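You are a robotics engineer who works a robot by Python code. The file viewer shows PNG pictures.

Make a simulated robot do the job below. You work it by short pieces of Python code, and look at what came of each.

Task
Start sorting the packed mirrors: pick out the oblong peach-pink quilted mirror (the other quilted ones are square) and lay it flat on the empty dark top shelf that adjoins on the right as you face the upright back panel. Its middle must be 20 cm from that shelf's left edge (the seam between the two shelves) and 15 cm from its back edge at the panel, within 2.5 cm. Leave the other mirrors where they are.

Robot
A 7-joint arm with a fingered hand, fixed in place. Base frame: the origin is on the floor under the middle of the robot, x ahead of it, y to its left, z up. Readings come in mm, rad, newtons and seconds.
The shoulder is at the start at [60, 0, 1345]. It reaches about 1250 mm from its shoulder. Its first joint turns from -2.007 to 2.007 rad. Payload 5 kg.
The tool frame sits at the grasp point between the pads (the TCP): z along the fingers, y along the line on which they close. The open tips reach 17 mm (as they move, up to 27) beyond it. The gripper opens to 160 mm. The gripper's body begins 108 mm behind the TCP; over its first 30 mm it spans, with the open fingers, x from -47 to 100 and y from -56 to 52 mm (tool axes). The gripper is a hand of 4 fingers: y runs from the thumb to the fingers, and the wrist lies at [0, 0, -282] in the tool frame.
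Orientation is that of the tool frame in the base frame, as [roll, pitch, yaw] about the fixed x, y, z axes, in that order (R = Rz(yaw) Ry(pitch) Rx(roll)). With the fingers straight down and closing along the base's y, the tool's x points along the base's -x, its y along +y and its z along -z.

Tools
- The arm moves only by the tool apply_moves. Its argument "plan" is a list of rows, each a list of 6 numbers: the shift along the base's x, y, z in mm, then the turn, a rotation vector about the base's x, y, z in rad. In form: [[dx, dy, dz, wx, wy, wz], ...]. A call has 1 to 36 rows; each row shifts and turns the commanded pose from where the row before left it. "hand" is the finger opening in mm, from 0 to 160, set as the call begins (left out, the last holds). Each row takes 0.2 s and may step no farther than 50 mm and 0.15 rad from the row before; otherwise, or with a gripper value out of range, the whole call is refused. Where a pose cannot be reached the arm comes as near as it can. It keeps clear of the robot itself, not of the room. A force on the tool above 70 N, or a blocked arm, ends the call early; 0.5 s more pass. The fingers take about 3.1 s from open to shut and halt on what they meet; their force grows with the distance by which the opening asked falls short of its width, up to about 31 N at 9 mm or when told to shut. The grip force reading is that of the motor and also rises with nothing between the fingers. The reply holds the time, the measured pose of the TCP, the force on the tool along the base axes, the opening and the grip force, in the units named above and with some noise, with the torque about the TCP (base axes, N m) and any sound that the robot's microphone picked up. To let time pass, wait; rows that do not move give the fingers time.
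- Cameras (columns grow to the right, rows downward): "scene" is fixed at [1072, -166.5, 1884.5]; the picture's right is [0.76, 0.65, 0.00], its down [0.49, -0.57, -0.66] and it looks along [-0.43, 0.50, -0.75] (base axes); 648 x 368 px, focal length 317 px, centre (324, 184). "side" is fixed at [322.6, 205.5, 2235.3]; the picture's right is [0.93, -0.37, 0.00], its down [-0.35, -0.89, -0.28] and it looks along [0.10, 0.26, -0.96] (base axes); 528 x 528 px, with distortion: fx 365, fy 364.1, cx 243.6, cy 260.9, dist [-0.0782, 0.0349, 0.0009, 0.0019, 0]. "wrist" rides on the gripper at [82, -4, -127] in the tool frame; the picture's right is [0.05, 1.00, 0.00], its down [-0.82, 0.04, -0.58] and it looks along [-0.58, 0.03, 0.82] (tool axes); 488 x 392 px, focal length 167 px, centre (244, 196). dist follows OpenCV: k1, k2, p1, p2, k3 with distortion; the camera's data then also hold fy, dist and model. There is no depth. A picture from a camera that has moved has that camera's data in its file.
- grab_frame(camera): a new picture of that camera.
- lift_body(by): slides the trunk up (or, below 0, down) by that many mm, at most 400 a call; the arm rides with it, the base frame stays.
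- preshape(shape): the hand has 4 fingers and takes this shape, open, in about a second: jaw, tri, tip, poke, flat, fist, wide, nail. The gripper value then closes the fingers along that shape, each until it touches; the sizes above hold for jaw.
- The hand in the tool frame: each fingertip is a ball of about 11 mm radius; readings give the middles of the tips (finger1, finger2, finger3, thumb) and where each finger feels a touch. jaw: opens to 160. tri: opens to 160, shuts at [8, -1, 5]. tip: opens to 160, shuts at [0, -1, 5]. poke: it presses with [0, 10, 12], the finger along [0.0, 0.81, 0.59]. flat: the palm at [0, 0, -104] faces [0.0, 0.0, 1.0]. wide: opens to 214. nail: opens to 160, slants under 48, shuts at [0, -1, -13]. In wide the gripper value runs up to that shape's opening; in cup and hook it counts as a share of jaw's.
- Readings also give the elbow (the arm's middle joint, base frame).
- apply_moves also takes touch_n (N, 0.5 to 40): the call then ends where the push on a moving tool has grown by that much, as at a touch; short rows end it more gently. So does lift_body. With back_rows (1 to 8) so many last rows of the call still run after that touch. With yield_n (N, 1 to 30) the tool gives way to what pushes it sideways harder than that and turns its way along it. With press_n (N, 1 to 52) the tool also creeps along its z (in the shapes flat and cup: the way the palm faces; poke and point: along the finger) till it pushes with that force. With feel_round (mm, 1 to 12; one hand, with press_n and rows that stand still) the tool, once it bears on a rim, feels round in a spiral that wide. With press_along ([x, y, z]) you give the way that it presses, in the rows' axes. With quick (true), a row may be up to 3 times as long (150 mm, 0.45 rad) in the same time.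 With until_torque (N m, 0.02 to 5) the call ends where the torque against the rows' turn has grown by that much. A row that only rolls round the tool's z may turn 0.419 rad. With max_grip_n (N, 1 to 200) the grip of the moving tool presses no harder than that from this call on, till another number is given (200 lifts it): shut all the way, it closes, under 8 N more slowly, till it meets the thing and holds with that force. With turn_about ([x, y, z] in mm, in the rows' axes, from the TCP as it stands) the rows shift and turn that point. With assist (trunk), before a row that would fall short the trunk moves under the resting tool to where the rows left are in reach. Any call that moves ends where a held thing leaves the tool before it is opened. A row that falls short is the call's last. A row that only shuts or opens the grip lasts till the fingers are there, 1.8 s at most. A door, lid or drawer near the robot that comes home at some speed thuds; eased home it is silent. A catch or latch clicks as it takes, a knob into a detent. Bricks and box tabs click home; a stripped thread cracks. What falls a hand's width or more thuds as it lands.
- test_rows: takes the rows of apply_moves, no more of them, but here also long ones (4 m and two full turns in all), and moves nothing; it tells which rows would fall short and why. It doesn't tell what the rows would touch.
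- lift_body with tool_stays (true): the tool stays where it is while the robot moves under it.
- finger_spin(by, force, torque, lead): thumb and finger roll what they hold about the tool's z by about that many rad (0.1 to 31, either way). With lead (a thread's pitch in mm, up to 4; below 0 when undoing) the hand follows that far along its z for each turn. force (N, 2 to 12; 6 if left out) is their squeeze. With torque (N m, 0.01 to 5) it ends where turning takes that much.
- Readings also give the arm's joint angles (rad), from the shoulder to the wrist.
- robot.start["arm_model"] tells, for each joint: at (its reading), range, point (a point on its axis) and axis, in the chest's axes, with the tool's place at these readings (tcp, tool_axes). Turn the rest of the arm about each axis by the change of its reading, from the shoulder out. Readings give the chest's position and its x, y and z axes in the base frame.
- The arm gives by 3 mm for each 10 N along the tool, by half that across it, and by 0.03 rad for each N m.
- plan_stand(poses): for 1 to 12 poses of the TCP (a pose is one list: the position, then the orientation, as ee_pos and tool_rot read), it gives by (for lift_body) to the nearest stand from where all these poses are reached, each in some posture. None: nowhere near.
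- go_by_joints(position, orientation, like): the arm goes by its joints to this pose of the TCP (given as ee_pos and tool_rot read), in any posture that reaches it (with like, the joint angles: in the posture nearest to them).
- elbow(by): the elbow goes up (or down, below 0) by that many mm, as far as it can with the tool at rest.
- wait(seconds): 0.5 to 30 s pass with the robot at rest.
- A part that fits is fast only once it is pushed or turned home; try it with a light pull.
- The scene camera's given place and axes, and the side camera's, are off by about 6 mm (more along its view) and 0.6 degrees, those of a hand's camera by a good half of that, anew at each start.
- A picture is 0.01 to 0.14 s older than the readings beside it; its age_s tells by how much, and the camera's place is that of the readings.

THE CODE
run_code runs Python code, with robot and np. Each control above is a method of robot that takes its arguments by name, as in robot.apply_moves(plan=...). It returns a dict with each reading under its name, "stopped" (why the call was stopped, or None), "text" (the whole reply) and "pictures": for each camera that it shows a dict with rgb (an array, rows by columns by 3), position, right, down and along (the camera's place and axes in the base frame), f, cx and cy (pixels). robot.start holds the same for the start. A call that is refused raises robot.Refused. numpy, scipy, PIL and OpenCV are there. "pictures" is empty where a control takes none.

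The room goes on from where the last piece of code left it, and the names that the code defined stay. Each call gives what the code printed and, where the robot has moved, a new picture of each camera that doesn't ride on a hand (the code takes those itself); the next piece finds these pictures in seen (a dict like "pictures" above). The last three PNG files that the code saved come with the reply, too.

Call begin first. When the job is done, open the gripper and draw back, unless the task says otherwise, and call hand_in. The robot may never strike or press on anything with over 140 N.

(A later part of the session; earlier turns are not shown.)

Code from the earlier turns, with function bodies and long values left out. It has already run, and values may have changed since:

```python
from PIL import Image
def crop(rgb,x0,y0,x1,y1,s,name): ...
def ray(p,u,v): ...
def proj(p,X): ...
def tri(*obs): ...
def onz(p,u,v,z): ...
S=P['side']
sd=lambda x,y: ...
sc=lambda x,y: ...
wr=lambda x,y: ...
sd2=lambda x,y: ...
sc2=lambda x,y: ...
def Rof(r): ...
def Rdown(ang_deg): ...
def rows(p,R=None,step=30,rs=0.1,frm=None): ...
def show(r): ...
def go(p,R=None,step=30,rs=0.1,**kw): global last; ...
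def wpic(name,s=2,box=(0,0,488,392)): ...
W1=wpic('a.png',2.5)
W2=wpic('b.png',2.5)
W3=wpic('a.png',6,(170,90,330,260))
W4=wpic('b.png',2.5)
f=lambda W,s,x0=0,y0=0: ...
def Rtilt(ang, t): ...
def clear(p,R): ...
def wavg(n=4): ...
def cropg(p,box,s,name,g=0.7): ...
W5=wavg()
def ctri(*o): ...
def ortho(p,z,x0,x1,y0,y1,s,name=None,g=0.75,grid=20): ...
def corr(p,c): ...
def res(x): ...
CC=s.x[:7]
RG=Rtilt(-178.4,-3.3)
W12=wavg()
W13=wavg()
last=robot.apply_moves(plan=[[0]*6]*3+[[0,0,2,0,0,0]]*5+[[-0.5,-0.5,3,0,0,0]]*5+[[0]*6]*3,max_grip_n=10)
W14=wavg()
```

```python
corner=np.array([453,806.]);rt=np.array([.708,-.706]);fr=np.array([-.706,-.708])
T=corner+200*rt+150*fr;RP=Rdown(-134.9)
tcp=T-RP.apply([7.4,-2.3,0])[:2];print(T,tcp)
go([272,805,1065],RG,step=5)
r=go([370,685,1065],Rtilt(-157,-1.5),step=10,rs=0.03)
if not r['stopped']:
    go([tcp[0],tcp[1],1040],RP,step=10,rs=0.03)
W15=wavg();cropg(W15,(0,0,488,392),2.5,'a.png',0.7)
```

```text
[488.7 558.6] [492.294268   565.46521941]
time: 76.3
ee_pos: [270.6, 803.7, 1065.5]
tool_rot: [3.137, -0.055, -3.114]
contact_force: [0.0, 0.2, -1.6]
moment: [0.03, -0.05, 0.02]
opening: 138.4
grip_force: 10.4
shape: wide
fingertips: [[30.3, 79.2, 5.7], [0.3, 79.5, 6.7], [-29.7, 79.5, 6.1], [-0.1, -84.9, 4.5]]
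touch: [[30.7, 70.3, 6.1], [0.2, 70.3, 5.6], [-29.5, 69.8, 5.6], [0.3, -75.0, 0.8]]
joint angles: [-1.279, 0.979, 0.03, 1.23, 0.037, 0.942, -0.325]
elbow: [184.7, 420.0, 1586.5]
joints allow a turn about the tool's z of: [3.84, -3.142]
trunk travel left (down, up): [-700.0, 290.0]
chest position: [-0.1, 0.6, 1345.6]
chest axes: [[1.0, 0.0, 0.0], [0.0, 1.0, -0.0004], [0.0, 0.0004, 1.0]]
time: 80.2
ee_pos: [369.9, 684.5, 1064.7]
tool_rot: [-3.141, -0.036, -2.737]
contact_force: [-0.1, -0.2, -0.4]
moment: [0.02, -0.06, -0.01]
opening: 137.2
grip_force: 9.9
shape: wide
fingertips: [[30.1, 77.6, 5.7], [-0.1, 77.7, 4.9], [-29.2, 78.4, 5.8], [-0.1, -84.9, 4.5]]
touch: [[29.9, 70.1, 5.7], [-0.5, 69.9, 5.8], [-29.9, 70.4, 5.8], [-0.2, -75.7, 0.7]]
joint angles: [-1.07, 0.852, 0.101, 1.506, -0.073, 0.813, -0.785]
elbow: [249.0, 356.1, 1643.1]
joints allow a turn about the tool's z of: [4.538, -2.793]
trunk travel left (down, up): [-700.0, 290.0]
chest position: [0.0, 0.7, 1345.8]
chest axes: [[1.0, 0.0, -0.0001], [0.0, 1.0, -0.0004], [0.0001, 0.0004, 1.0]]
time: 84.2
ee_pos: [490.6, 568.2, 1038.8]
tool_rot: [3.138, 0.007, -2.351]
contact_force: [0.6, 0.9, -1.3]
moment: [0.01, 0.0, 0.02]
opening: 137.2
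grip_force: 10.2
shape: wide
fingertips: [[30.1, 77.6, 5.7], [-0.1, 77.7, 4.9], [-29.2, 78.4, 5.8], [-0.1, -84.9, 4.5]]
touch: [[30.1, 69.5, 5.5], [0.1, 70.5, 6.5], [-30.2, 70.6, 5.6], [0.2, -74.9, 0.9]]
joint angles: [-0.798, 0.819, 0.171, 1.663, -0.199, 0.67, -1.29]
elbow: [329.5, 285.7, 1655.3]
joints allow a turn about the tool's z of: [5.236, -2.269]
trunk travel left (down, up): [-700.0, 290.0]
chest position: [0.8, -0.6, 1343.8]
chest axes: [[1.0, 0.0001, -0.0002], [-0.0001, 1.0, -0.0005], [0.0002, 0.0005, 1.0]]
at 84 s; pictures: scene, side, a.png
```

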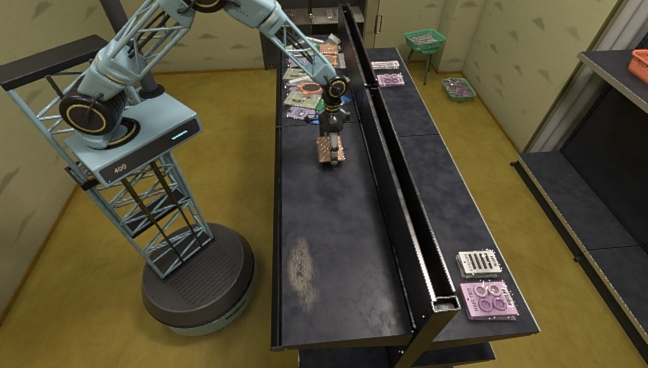

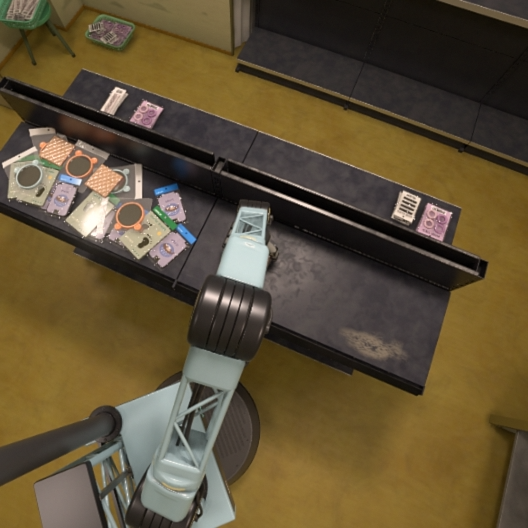

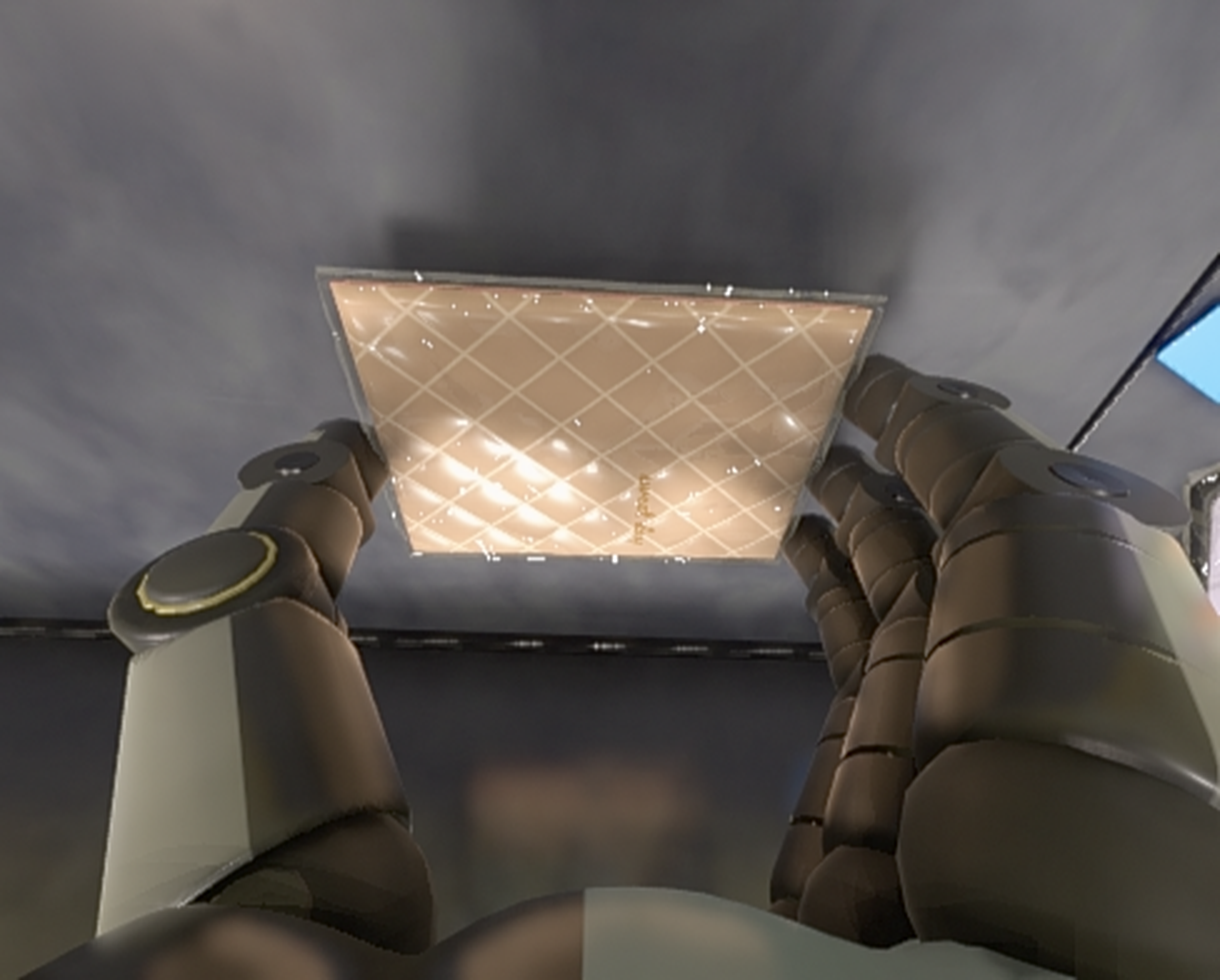

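```python
go([tcp[0],tcp[1],1024],RP,step=3)
last=robot.apply_moves(plan=[[0,0,-1,0,0,0]]*12,touch_n=2);print(last['text'])
last=robot.apply_moves(plan=[[0]*6]*4,max_grip_n=3);print(last['text'])
for h in(142,146,151,160):
    last=robot.apply_moves(plan=[[0]*6]*3,hand=h);print(last['text'])
W16=wavg();cropg(W16,(0,0,488,392),2.5,'a.png',0.7)
```

```text
time: 85.8
ee_pos: [493.8, 565.3, 1025.7]
tool_rot: [3.138, -0.005, -2.352]
contact_force: [0.0, -0.3, -1.4]
moment: [0.0, 0.0, -0.04]
opening: 137.2
grip_force: 10.2
shape: wide
fingertips: [[30.1, 77.6, 5.7], [-0.1, 77.7, 4.9], [-29.2, 78.4, 5.8], [-0.1, -84.9, 4.5]]
touch: [[30.3, 70.1, 6.1], [0.0, 69.4, 6.3], [-30.0, 70.0, 6.0], [-0.1, -74.8, 2.0]]
joint angles: [-0.792, 0.843, 0.171, 1.656, -0.202, 0.663, -1.293]
elbow: [335.5, 290.9, 1647.9]
joints allow a turn about the tool's z of: [5.236, -2.269]
trunk travel left (down, up): [-700.0, 290.0]
chest position: [0.7, -0.7, 1343.9]
chest axes: [[1.0, 0.0, -0.0002], [0.0, 1.0, -0.0004], [0.0002, 0.0004, 1.0]]
time: 88.5
ee_pos: [493.9, 564.4, 1017.4]
tool_rot: [3.138, -0.005, -2.352]
contact_force: [-0.3, -0.6, -1.4]
moment: [-0.01, -0.02, -0.03]
opening: 137.2
grip_force: 9.5
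shape: wide
fingertips: [[30.7, 79.1, 6.2], [-0.3, 79.2, 5.7], [-30.2, 78.6, 6.1], [-0.1, -84.9, 4.5]]
touch: [[29.5, 70.4, 6.2], [-0.2, 69.7, 5.9], [-30.3, 70.1, 6.6], [0.1, -75.3, 1.3]]
joint angles: [-0.792, 0.855, 0.169, 1.655, -0.204, 0.651, -1.292]
elbow: [341.7, 292.5, 1643.7]
joints allow a turn about the tool's z of: [5.236, -2.269]
trunk travel left (down, up): [-700.0, 290.0]
chest position: [0.6, -0.8, 1343.8]
chest axes: [[1.0, 0.0, -0.0001], [0.0, 1.0, -0.0004], [0.0001, 0.0004, 1.0]]
stopped in row 11: the force on the tool changed by as much as was asked; the commanded pose now lies on the row's line, as far along as the tool got
time: 89.8
ee_pos: [494.0, 564.4, 1017.4]
tool_rot: [3.138, -0.005, -2.352]
contact_force: [-0.3, -0.2, -0.9]
mean force: [-0.12, 0.12, -0.69]
moment: [-0.01, -0.01, 0.02]
opening: 139.4
grip_force: 3.6
shape: wide
fingertips: [[30.7, 79.2, 7.6], [-0.3, 79.2, 5.7], [-30.2, 78.6, 6.1], [-0.5, -85.5, 4.3]]
touch: [[30.5, 69.4, 6.0], [0.9, 70.1, 6.0], [-29.8, 69.5, 5.7], [-0.2, -75.2, 1.2]]
joint angles: [-0.794, 0.855, 0.169, 1.655, -0.206, 0.653, -1.29]
elbow: [341.5, 295.0, 1637.5]
joints allow a turn about the tool's z of: [5.236, -2.269]
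trunk travel left (down, up): [-700.0, 290.0]
chest position: [0.6, -0.8, 1343.8]
chest axes: [[1.0, 0.0, -0.0001], [0.0, 1.0, -0.0004], [0.0001, 0.0004, 1.0]]
time: 90.6
ee_pos: [494.0, 564.4, 1017.7]
tool_rot: [3.138, -0.005, -2.352]
contact_force: [0.1, 0.2, 0.0]
mean force: [0.11, 0.33, -0.28]
moment: [-0.04, -0.01, 0.0]
opening: 141.2
grip_force: 0.1
shape: wide
fingertips: [[30.5, 79.6, 6.9], [-0.3, 80.1, 5.6], [-30.2, 80.3, 6.0], [-0.3, -87.5, 4.0]]
joint angles: [-0.794, 0.855, 0.169, 1.655, -0.206, 0.653, -1.29]
elbow: [338.8, 293.4, 1641.3]
joints allow a turn about the tool's z of: [5.236, -2.269]
trunk travel left (down, up): [-700.0, 290.0]
chest position: [0.6, -0.8, 1343.9]
chest axes: [[1.0, 0.0, -0.0001], [0.0, 1.0, -0.0003], [0.0001, 0.0003, 1.0]]
time: 91.6
ee_pos: [494.0, 564.4, 1017.6]
tool_rot: [3.138, -0.005, -2.352]
contact_force: [0.3, 0.6, 0.6]
mean force: [0.05, -0.1, -0.08]
moment: [-0.01, 0.03, 0.03]
opening: 145.1
grip_force: 0.0
shape: wide
fingertips: [[30.2, 83.0, 6.5], [0.5, 83.8, 6.2], [-29.5, 83.9, 5.7], [0.1, -86.3, 4.0]]
joint angles: [-0.794, 0.855, 0.169, 1.655, -0.206, 0.653, -1.29]
elbow: [338.8, 293.4, 1641.3]
joints allow a turn about the tool's z of: [5.236, -2.269]
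trunk travel left (down, up): [-700.0, 290.0]
chest position: [0.6, -0.8, 1343.9]
chest axes: [[1.0, 0.0, -0.0001], [0.0, 1.0, -0.0003], [0.0001, 0.0003, 1.0]]
time: 92.6
ee_pos: [493.9, 564.4, 1017.6]
tool_rot: [3.138, -0.005, -2.352]
contact_force: [0.1, 0.0, -0.3]
mean force: [-0.1, -0.06, 0.05]
moment: [-0.01, -0.02, -0.01]
opening: 148.9
grip_force: 0.0
shape: wide
fingertips: [[30.2, 86.5, 5.5], [0.1, 85.5, 6.0], [-30.0, 85.6, 6.8], [0.0, -88.4, 3.8]]
joint angles: [-0.794, 0.855, 0.169, 1.655, -0.206, 0.653, -1.29]
elbow: [338.8, 293.4, 1641.3]
joints allow a turn about the tool's z of: [5.236, -2.269]
trunk travel left (down, up): [-700.0, 290.0]
chest position: [0.6, -0.8, 1343.9]
chest axes: [[1.0, 0.0, -0.0001], [0.0, 1.0, -0.0003], [0.0001, 0.0003, 1.0]]
time: 93.8
ee_pos: [493.9, 564.4, 1017.6]
tool_rot: [3.138, -0.005, -2.352]
contact_force: [0.1, 0.3, -0.4]
mean force: [-0.06, -0.02, 0.25]
moment: [-0.03, -0.02, 0.02]
opening: 157.8
grip_force: 0.1
shape: wide
fingertips: [[30.5, 91.0, 6.1], [-0.3, 91.0, 6.2], [-29.7, 90.3, 6.4], [0.7, -92.6, 3.6]]
joint angles: [-0.794, 0.855, 0.169, 1.655, -0.206, 0.653, -1.29]
elbow: [338.8, 293.4, 1641.3]
joints allow a turn about the tool's z of: [5.236, -2.269]
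trunk travel left (down, up): [-700.0, 290.0]
chest position: [0.6, -0.8, 1343.9]
chest axes: [[1.0, 0.0, -0.0001], [0.0, 1.0, -0.0003], [0.0001, 0.0003, 1.0]]
at 94 s; pictures: scene, side, a.png
```

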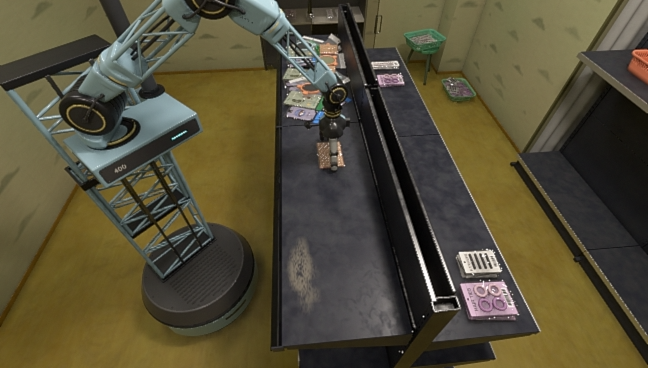

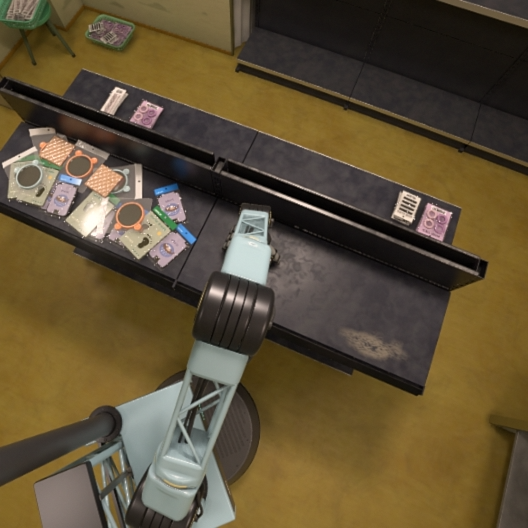

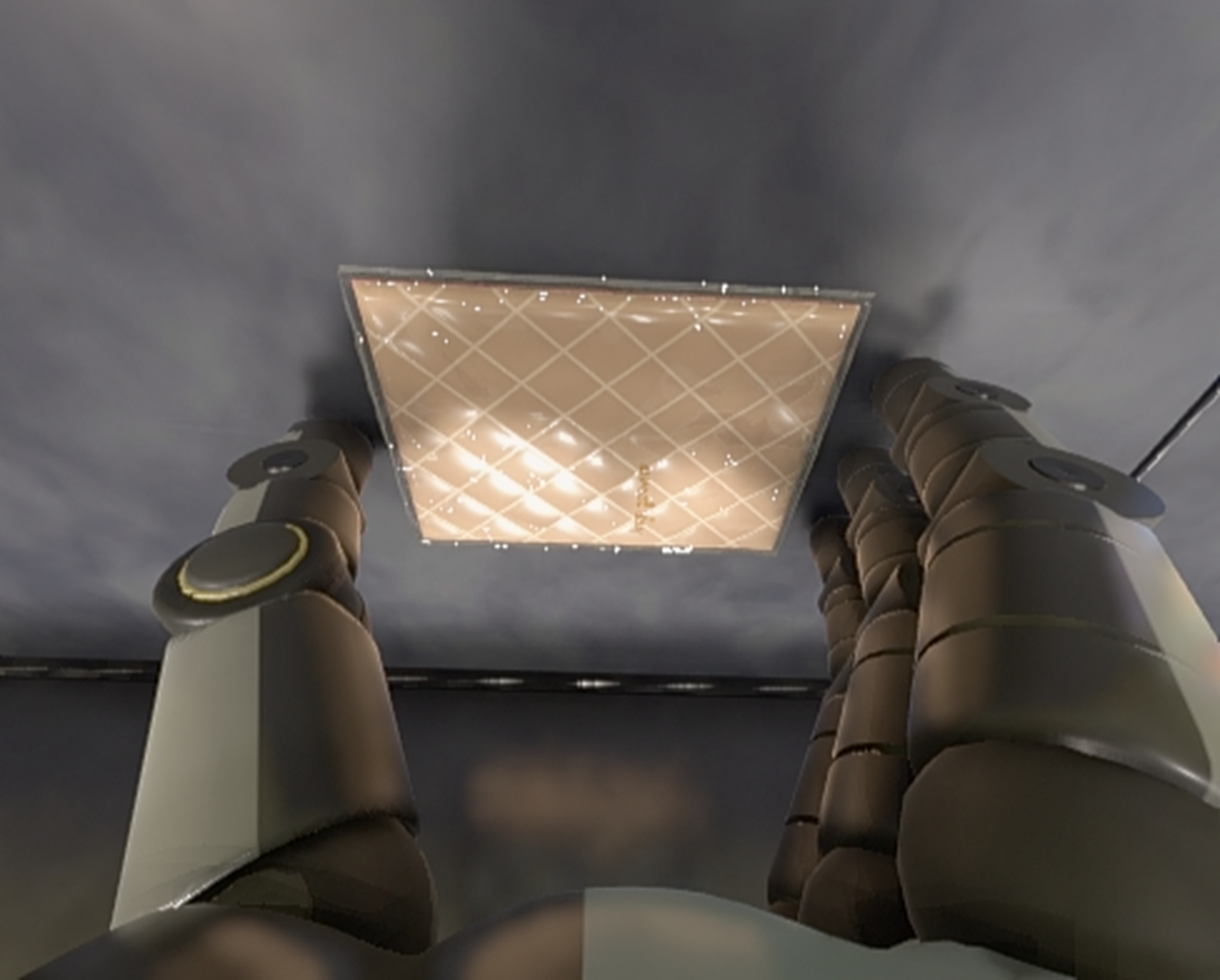

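```python
p=np.array(last['ee_pos'])
go(p+[0,0,40],RP,step=6)
go([455,600,1230],RP,step=25)
W17=wavg();cropg(W17,(0,0,488,392),2.5,'a.png',0.7)
pl=rows([520,130,1270],RP,step=30);t=robot.test_rows(plan=pl)['text'];print(t)
if t.startswith('every row'): go([520,130,1270],RP,step=30)
```

```text
time: 95.7
ee_pos: [494.6, 564.4, 1055.9]
tool_rot: [-3.135, 0.006, -2.362]
contact_force: [0.4, -0.4, -0.1]
moment: [0.02, 0.02, 0.01]
opening: 157.8
grip_force: 0.0
shape: wide
fingertips: [[30.5, 91.0, 6.1], [-0.3, 91.0, 6.2], [-29.7, 90.3, 6.4], [0.7, -92.6, 3.6]]
joint angles: [-0.794, 0.794, 0.175, 1.665, -0.204, 0.695, -1.278]
elbow: [322.2, 279.2, 1665.0]
joints allow a turn about the tool's z of: [5.236, -2.269]
trunk travel left (down, up): [-700.0, 290.0]
chest position: [0.4, -0.9, 1343.8]
chest axes: [[1.0, 0.0, 0.0001], [0.0, 1.0, -0.0003], [-0.0001, 0.0003, 1.0]]
time: 97.7
ee_pos: [454.9, 599.4, 1231.9]
tool_rot: [3.138, 0.0, -2.35]
contact_force: [-1.4, -0.2, 0.3]
moment: [-0.02, -0.03, -0.01]
opening: 157.8
grip_force: 0.2
shape: wide
fingertips: [[30.5, 91.0, 6.1], [-0.3, 91.0, 6.2], [-29.7, 90.3, 6.4], [0.7, -92.6, 3.6]]
joint angles: [-0.827, 0.597, 0.227, 1.58, -0.148, 0.984, -1.262]
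elbow: [264.4, 241.2, 1733.2]
joints allow a turn about the tool's z of: [5.061, -2.269]
trunk travel left (down, up): [-700.0, 290.0]
chest position: [0.7, -0.8, 1343.4]
chest axes: [[1.0, 0.0, -0.0001], [0.0, 1.0, -0.0004], [0.0001, 0.0004, 1.0]]
every row is in reach
fingertips at the last pose, as now bent (base frame): [[435.0, 175.0, 1263.0], [456.0, 196.0, 1263.0], [478.0, 217.0, 1263.0], [586.0, 66.0, 1266.0]]
time: 101.4
ee_pos: [520.5, 130.8, 1269.6]
tool_rot: [3.141, 0.002, -2.357]
contact_force: [-0.2, 0.1, -0.1]
moment: [-0.05, 0.02, 0.01]
opening: 157.8
grip_force: 0.0
shape: wide
fingertips: [[30.5, 91.0, 6.1], [-0.3, 91.0, 6.2], [-29.7, 90.3, 6.4], [0.7, -92.6, 3.6]]
joint angles: [-0.19, 0.136, 0.094, 2.183, -0.017, 0.819, -2.059]
elbow: [170.0, 23.0, 1832.7]
joints allow a turn about the tool's z of: [5.236, -1.047]
trunk travel left (down, up): [-700.0, 290.0]
chest position: [0.8, -0.7, 1344.0]
chest axes: [[1.0, 0.0001, -0.0002], [-0.0001, 1.0, -0.0005], [0.0002, 0.0005, 1.0]]
at 101 s; pictures: scene, side, a.png
```

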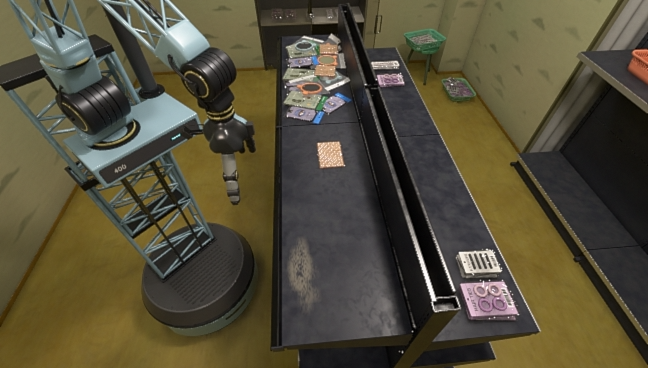

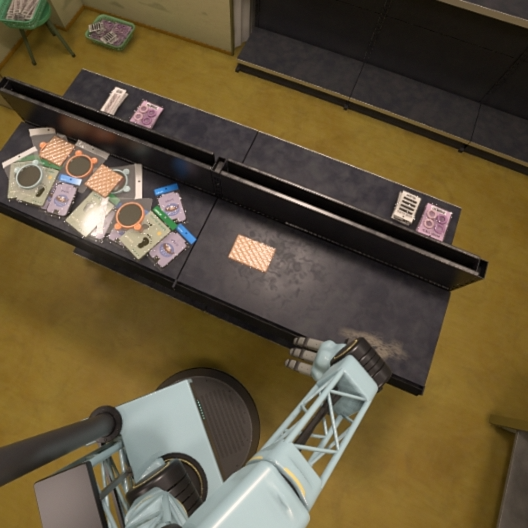

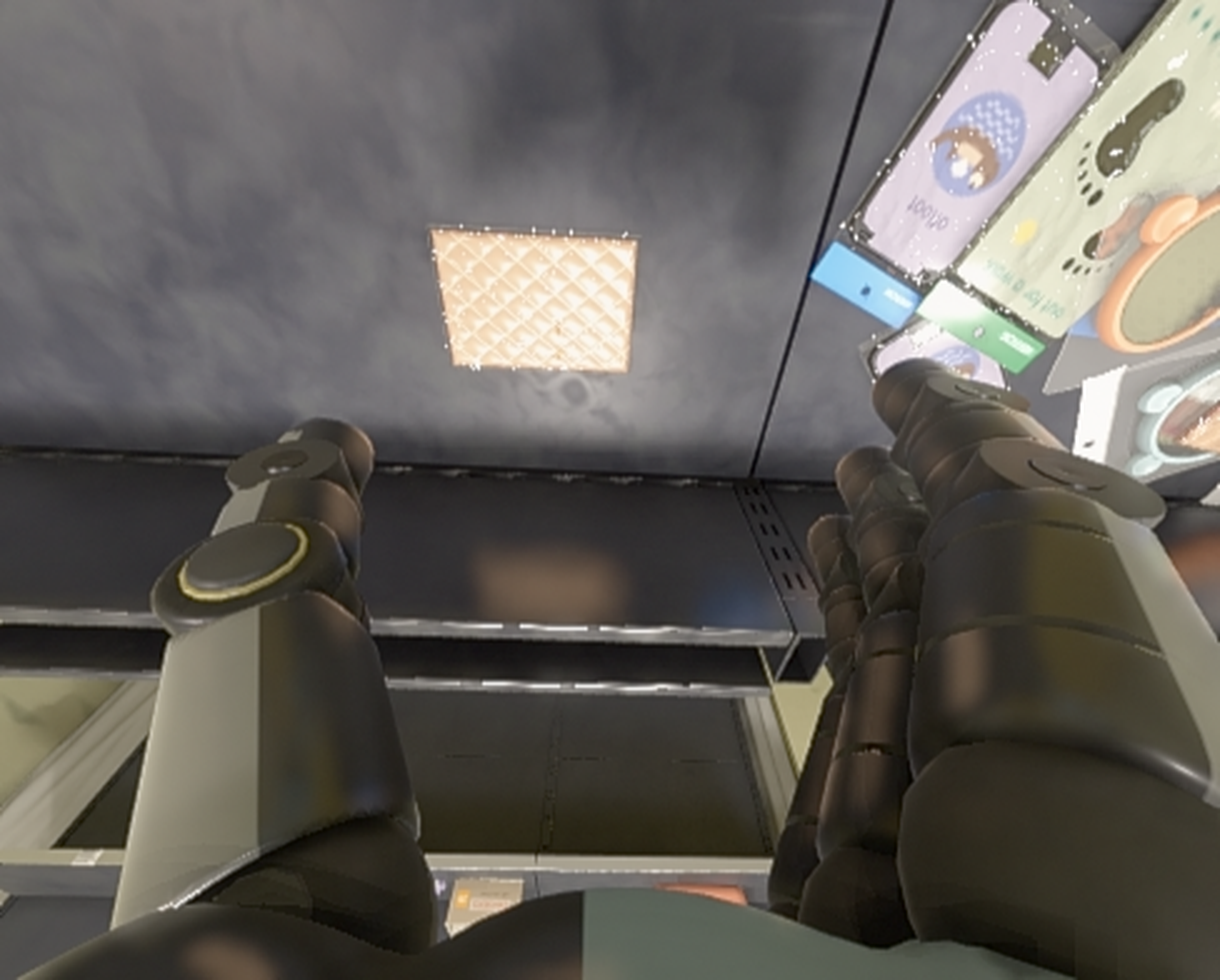

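```python
def dl(P,a,b):
    d=(b-a)/np.linalg.norm(b-a);return abs(d[0]*(P-a)[1]-d[1]*(P-a)[0])
g=f(corr(W17,CC),2.5)
cs=np.array([onz(*g(*a),1007)[:2] for a in[(433,230),(637,240),(627,373),(455,365)]]);c=cs.mean(0)
s0,s1,b1=[onz(*g(*a),1000)[:2] for a in[(752,476),(889,0),(0,447)]]
print('wrist',cs,c,'seam',dl(c,s0,s1),'back',dl(c,s0,b1))
S2=seen['side'];rgb=S2['rgb'].astype(int)
m=((rgb[...,0]>150)&(rgb[...,0]-rgb[...,2]>15))|(rgb.sum(-1)>600);m[:228]=0;m[280:]=0;m[:,:222]=0;m[:,285:]=0
v,u=np.nonzero(m);c=np.mean([onz(S2,a,b,1007)[:2] for a,b in zip(u,v)],0)
s0,s1,b1=[onz(*sd2(*a),1000)[:2] for a in[(201,207),(82,447),(900,484)]]
print('side',c,'seam',dl(c,s0,s1),'back',dl(c,s0,b1))
a=Image.fromarray(S['rgb']).crop((0,110,290,290)).resize((1160,720),Image.BICUBIC);b=Image.fromarray(S2['rgb']).crop((0,110,290,290)).resize((1160,720),Image.BICUBIC)
a.save('a.png');b.save('b.png')
```

```text
wrist [[507.  476.3]
 [406.5 575. ]
 [473.7 642.1]
 [573.7 542.6]] [490.225 559.   ] seam 201.41017112331585 back 147.8901899822557
side [491.57516525 555.69121813] seam 204.1106395000623 back 146.35793953633723
at 101 s; pictures: a.png, b.png
```

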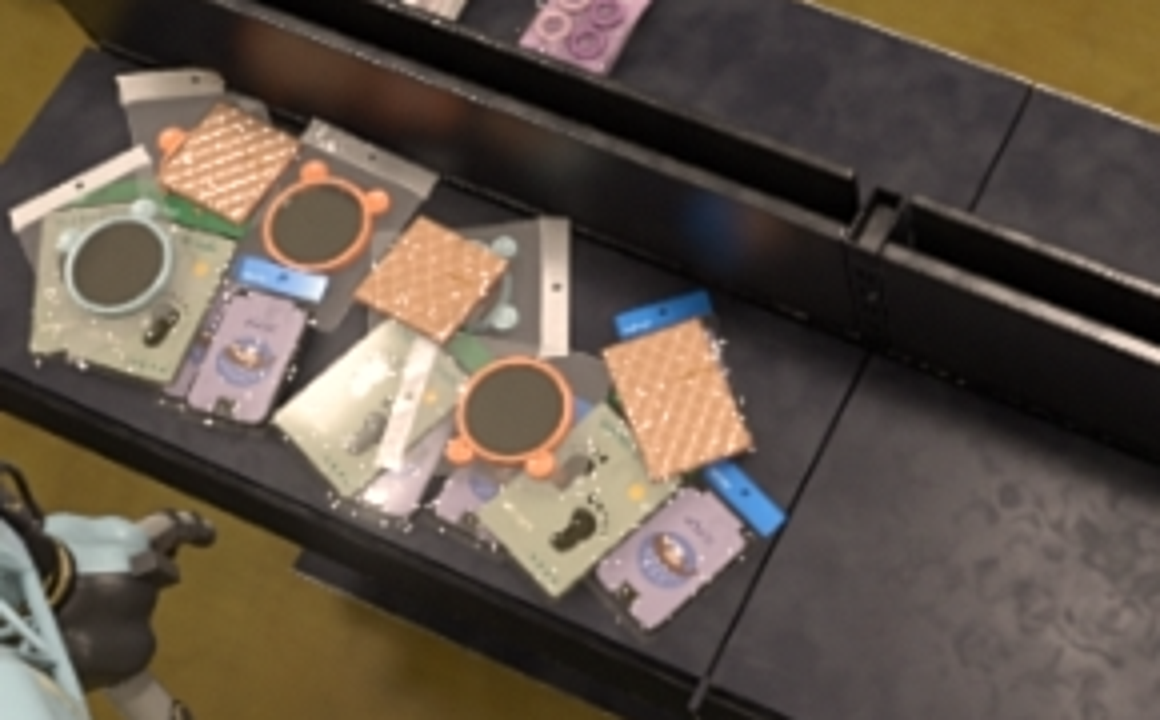

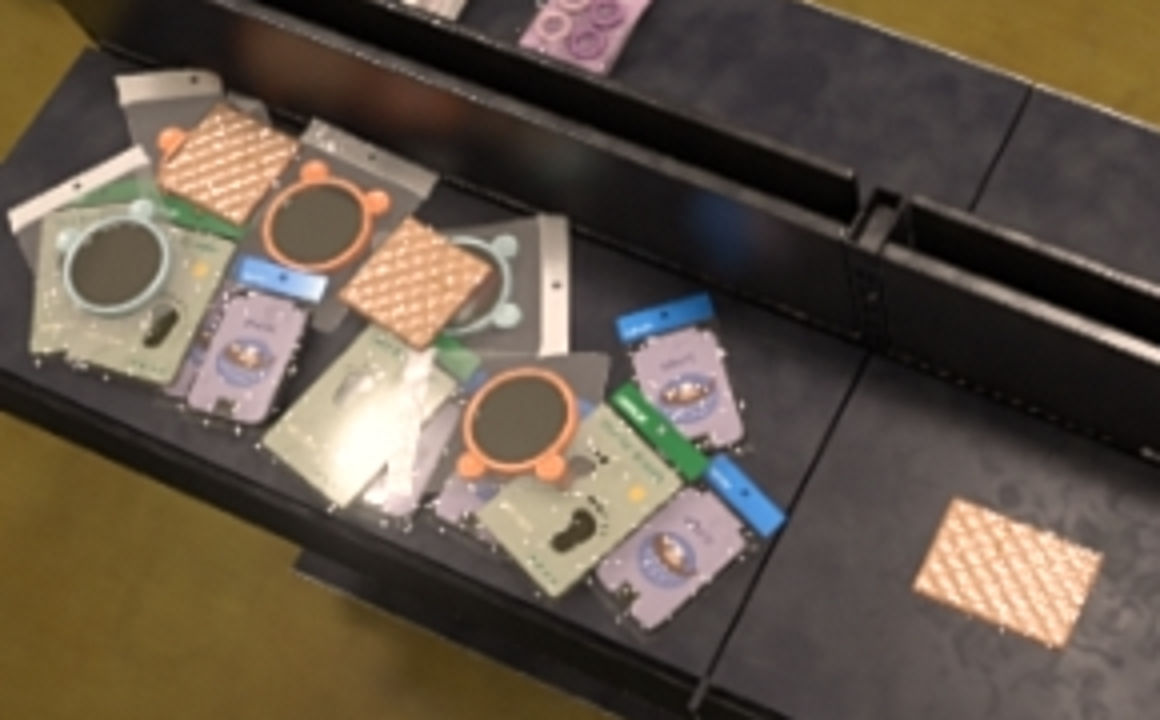

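```python
q=lambda x,y:onz(S,x/4-.5,110+y/4-.5,1025)[:2]
for n,a,b in[('square quilted',[(357,297),(508,262)],[(340,295),(492,268)]),('bear',[(458,452),(541,465)],[(470,466),(550,467)]),('green',[(273,418),(345,497)],[(263,440),(338,508)])]:
    A=np.array([q(*k) for k in a]);B=np.array([q(*k) for k in b]);an=lambda M:np.degrees(np.arctan2(*(M[1]-M[0])[::-1]))
    print(n,np.linalg.norm(B-A,axis=1).round(),round(an(B)-an(A)))
ims=[ortho(corr(W,CC),1030,-40,260,680,1040,1.3,g=1,grid=40) for W in(W1,W2,W3,W4,W5,W17)]
Image.fromarray(np.vstack([np.hstack(ims[:3]),np.hstack(ims[3:])])).save('a.png')
robot.wait(seconds=3)
S3=robot.grab_frame(camera='side')['pictures']['side']
Image.fromarray(S3['rgb']).crop((0,110,290,290)).resize((1160,720),Image.BICUBIC).save('b.png')
```

```text
square quilted [17. 16.] -3
bear [18.  9.] 8
green [23. 12.] 5
at 104 s; pictures: scene, side, a.png, b.png
```

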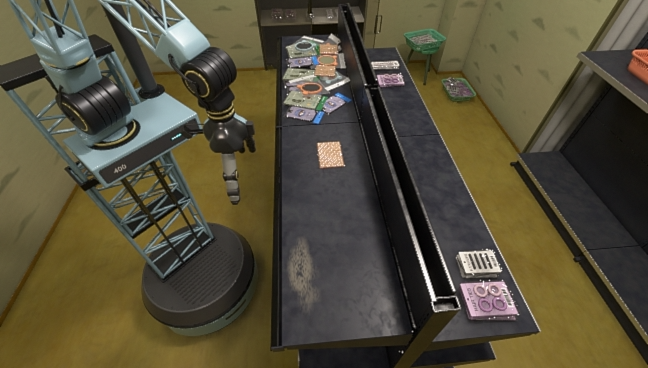

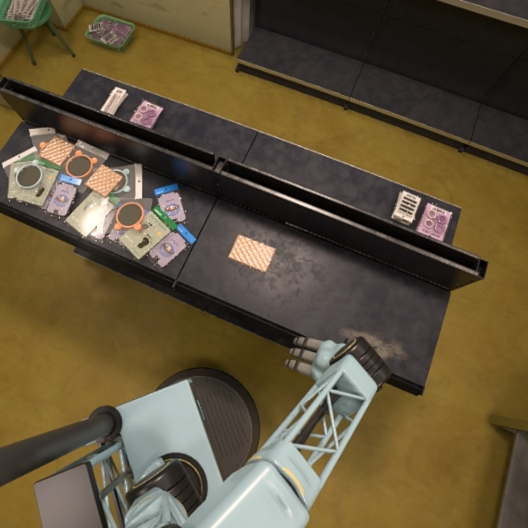

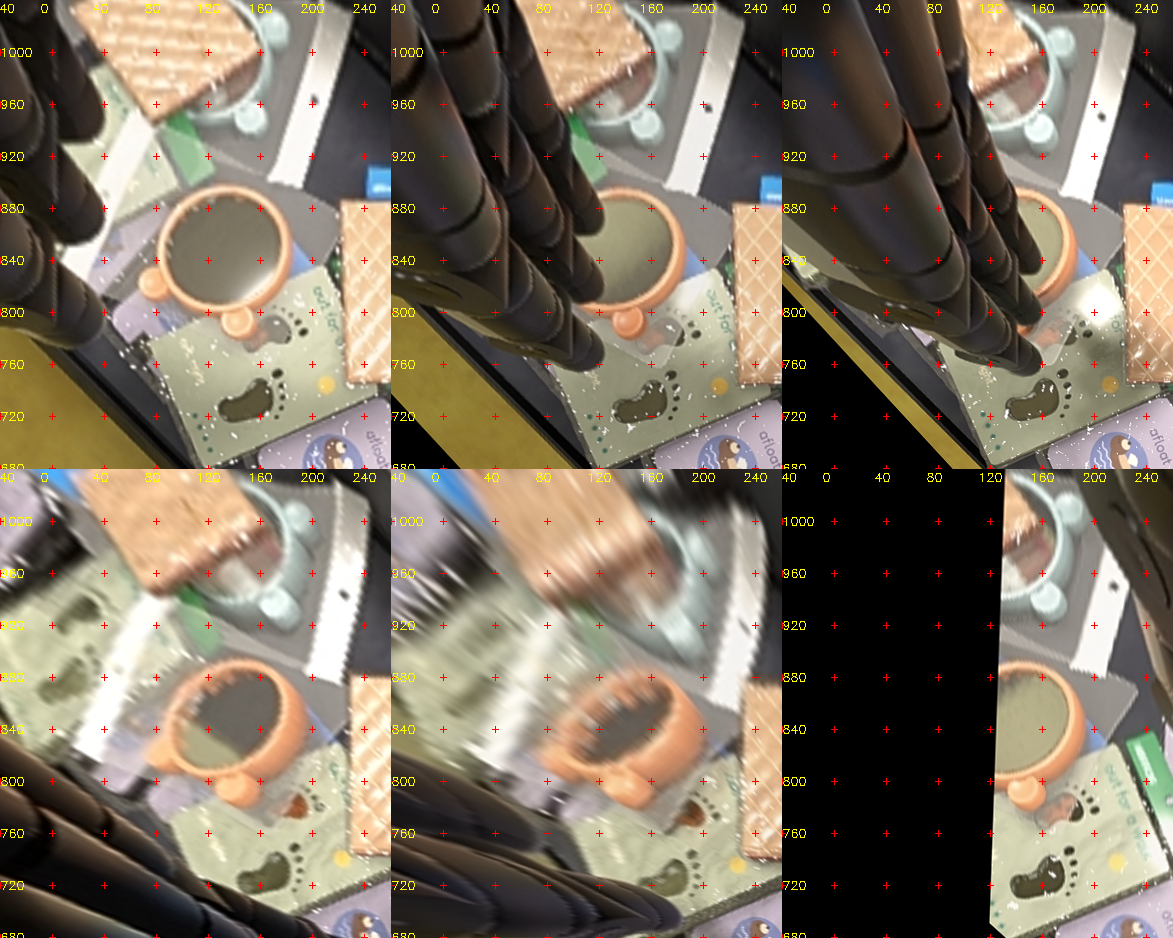

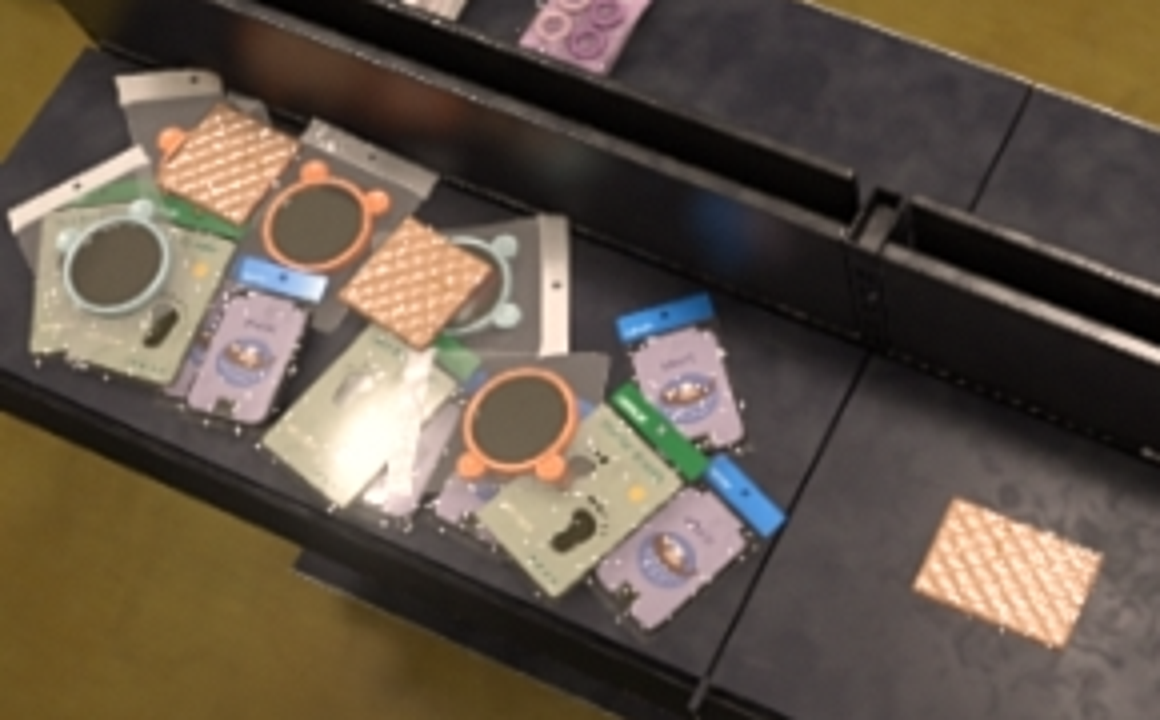

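Request:
hand_in()

```text
Handed in.
```

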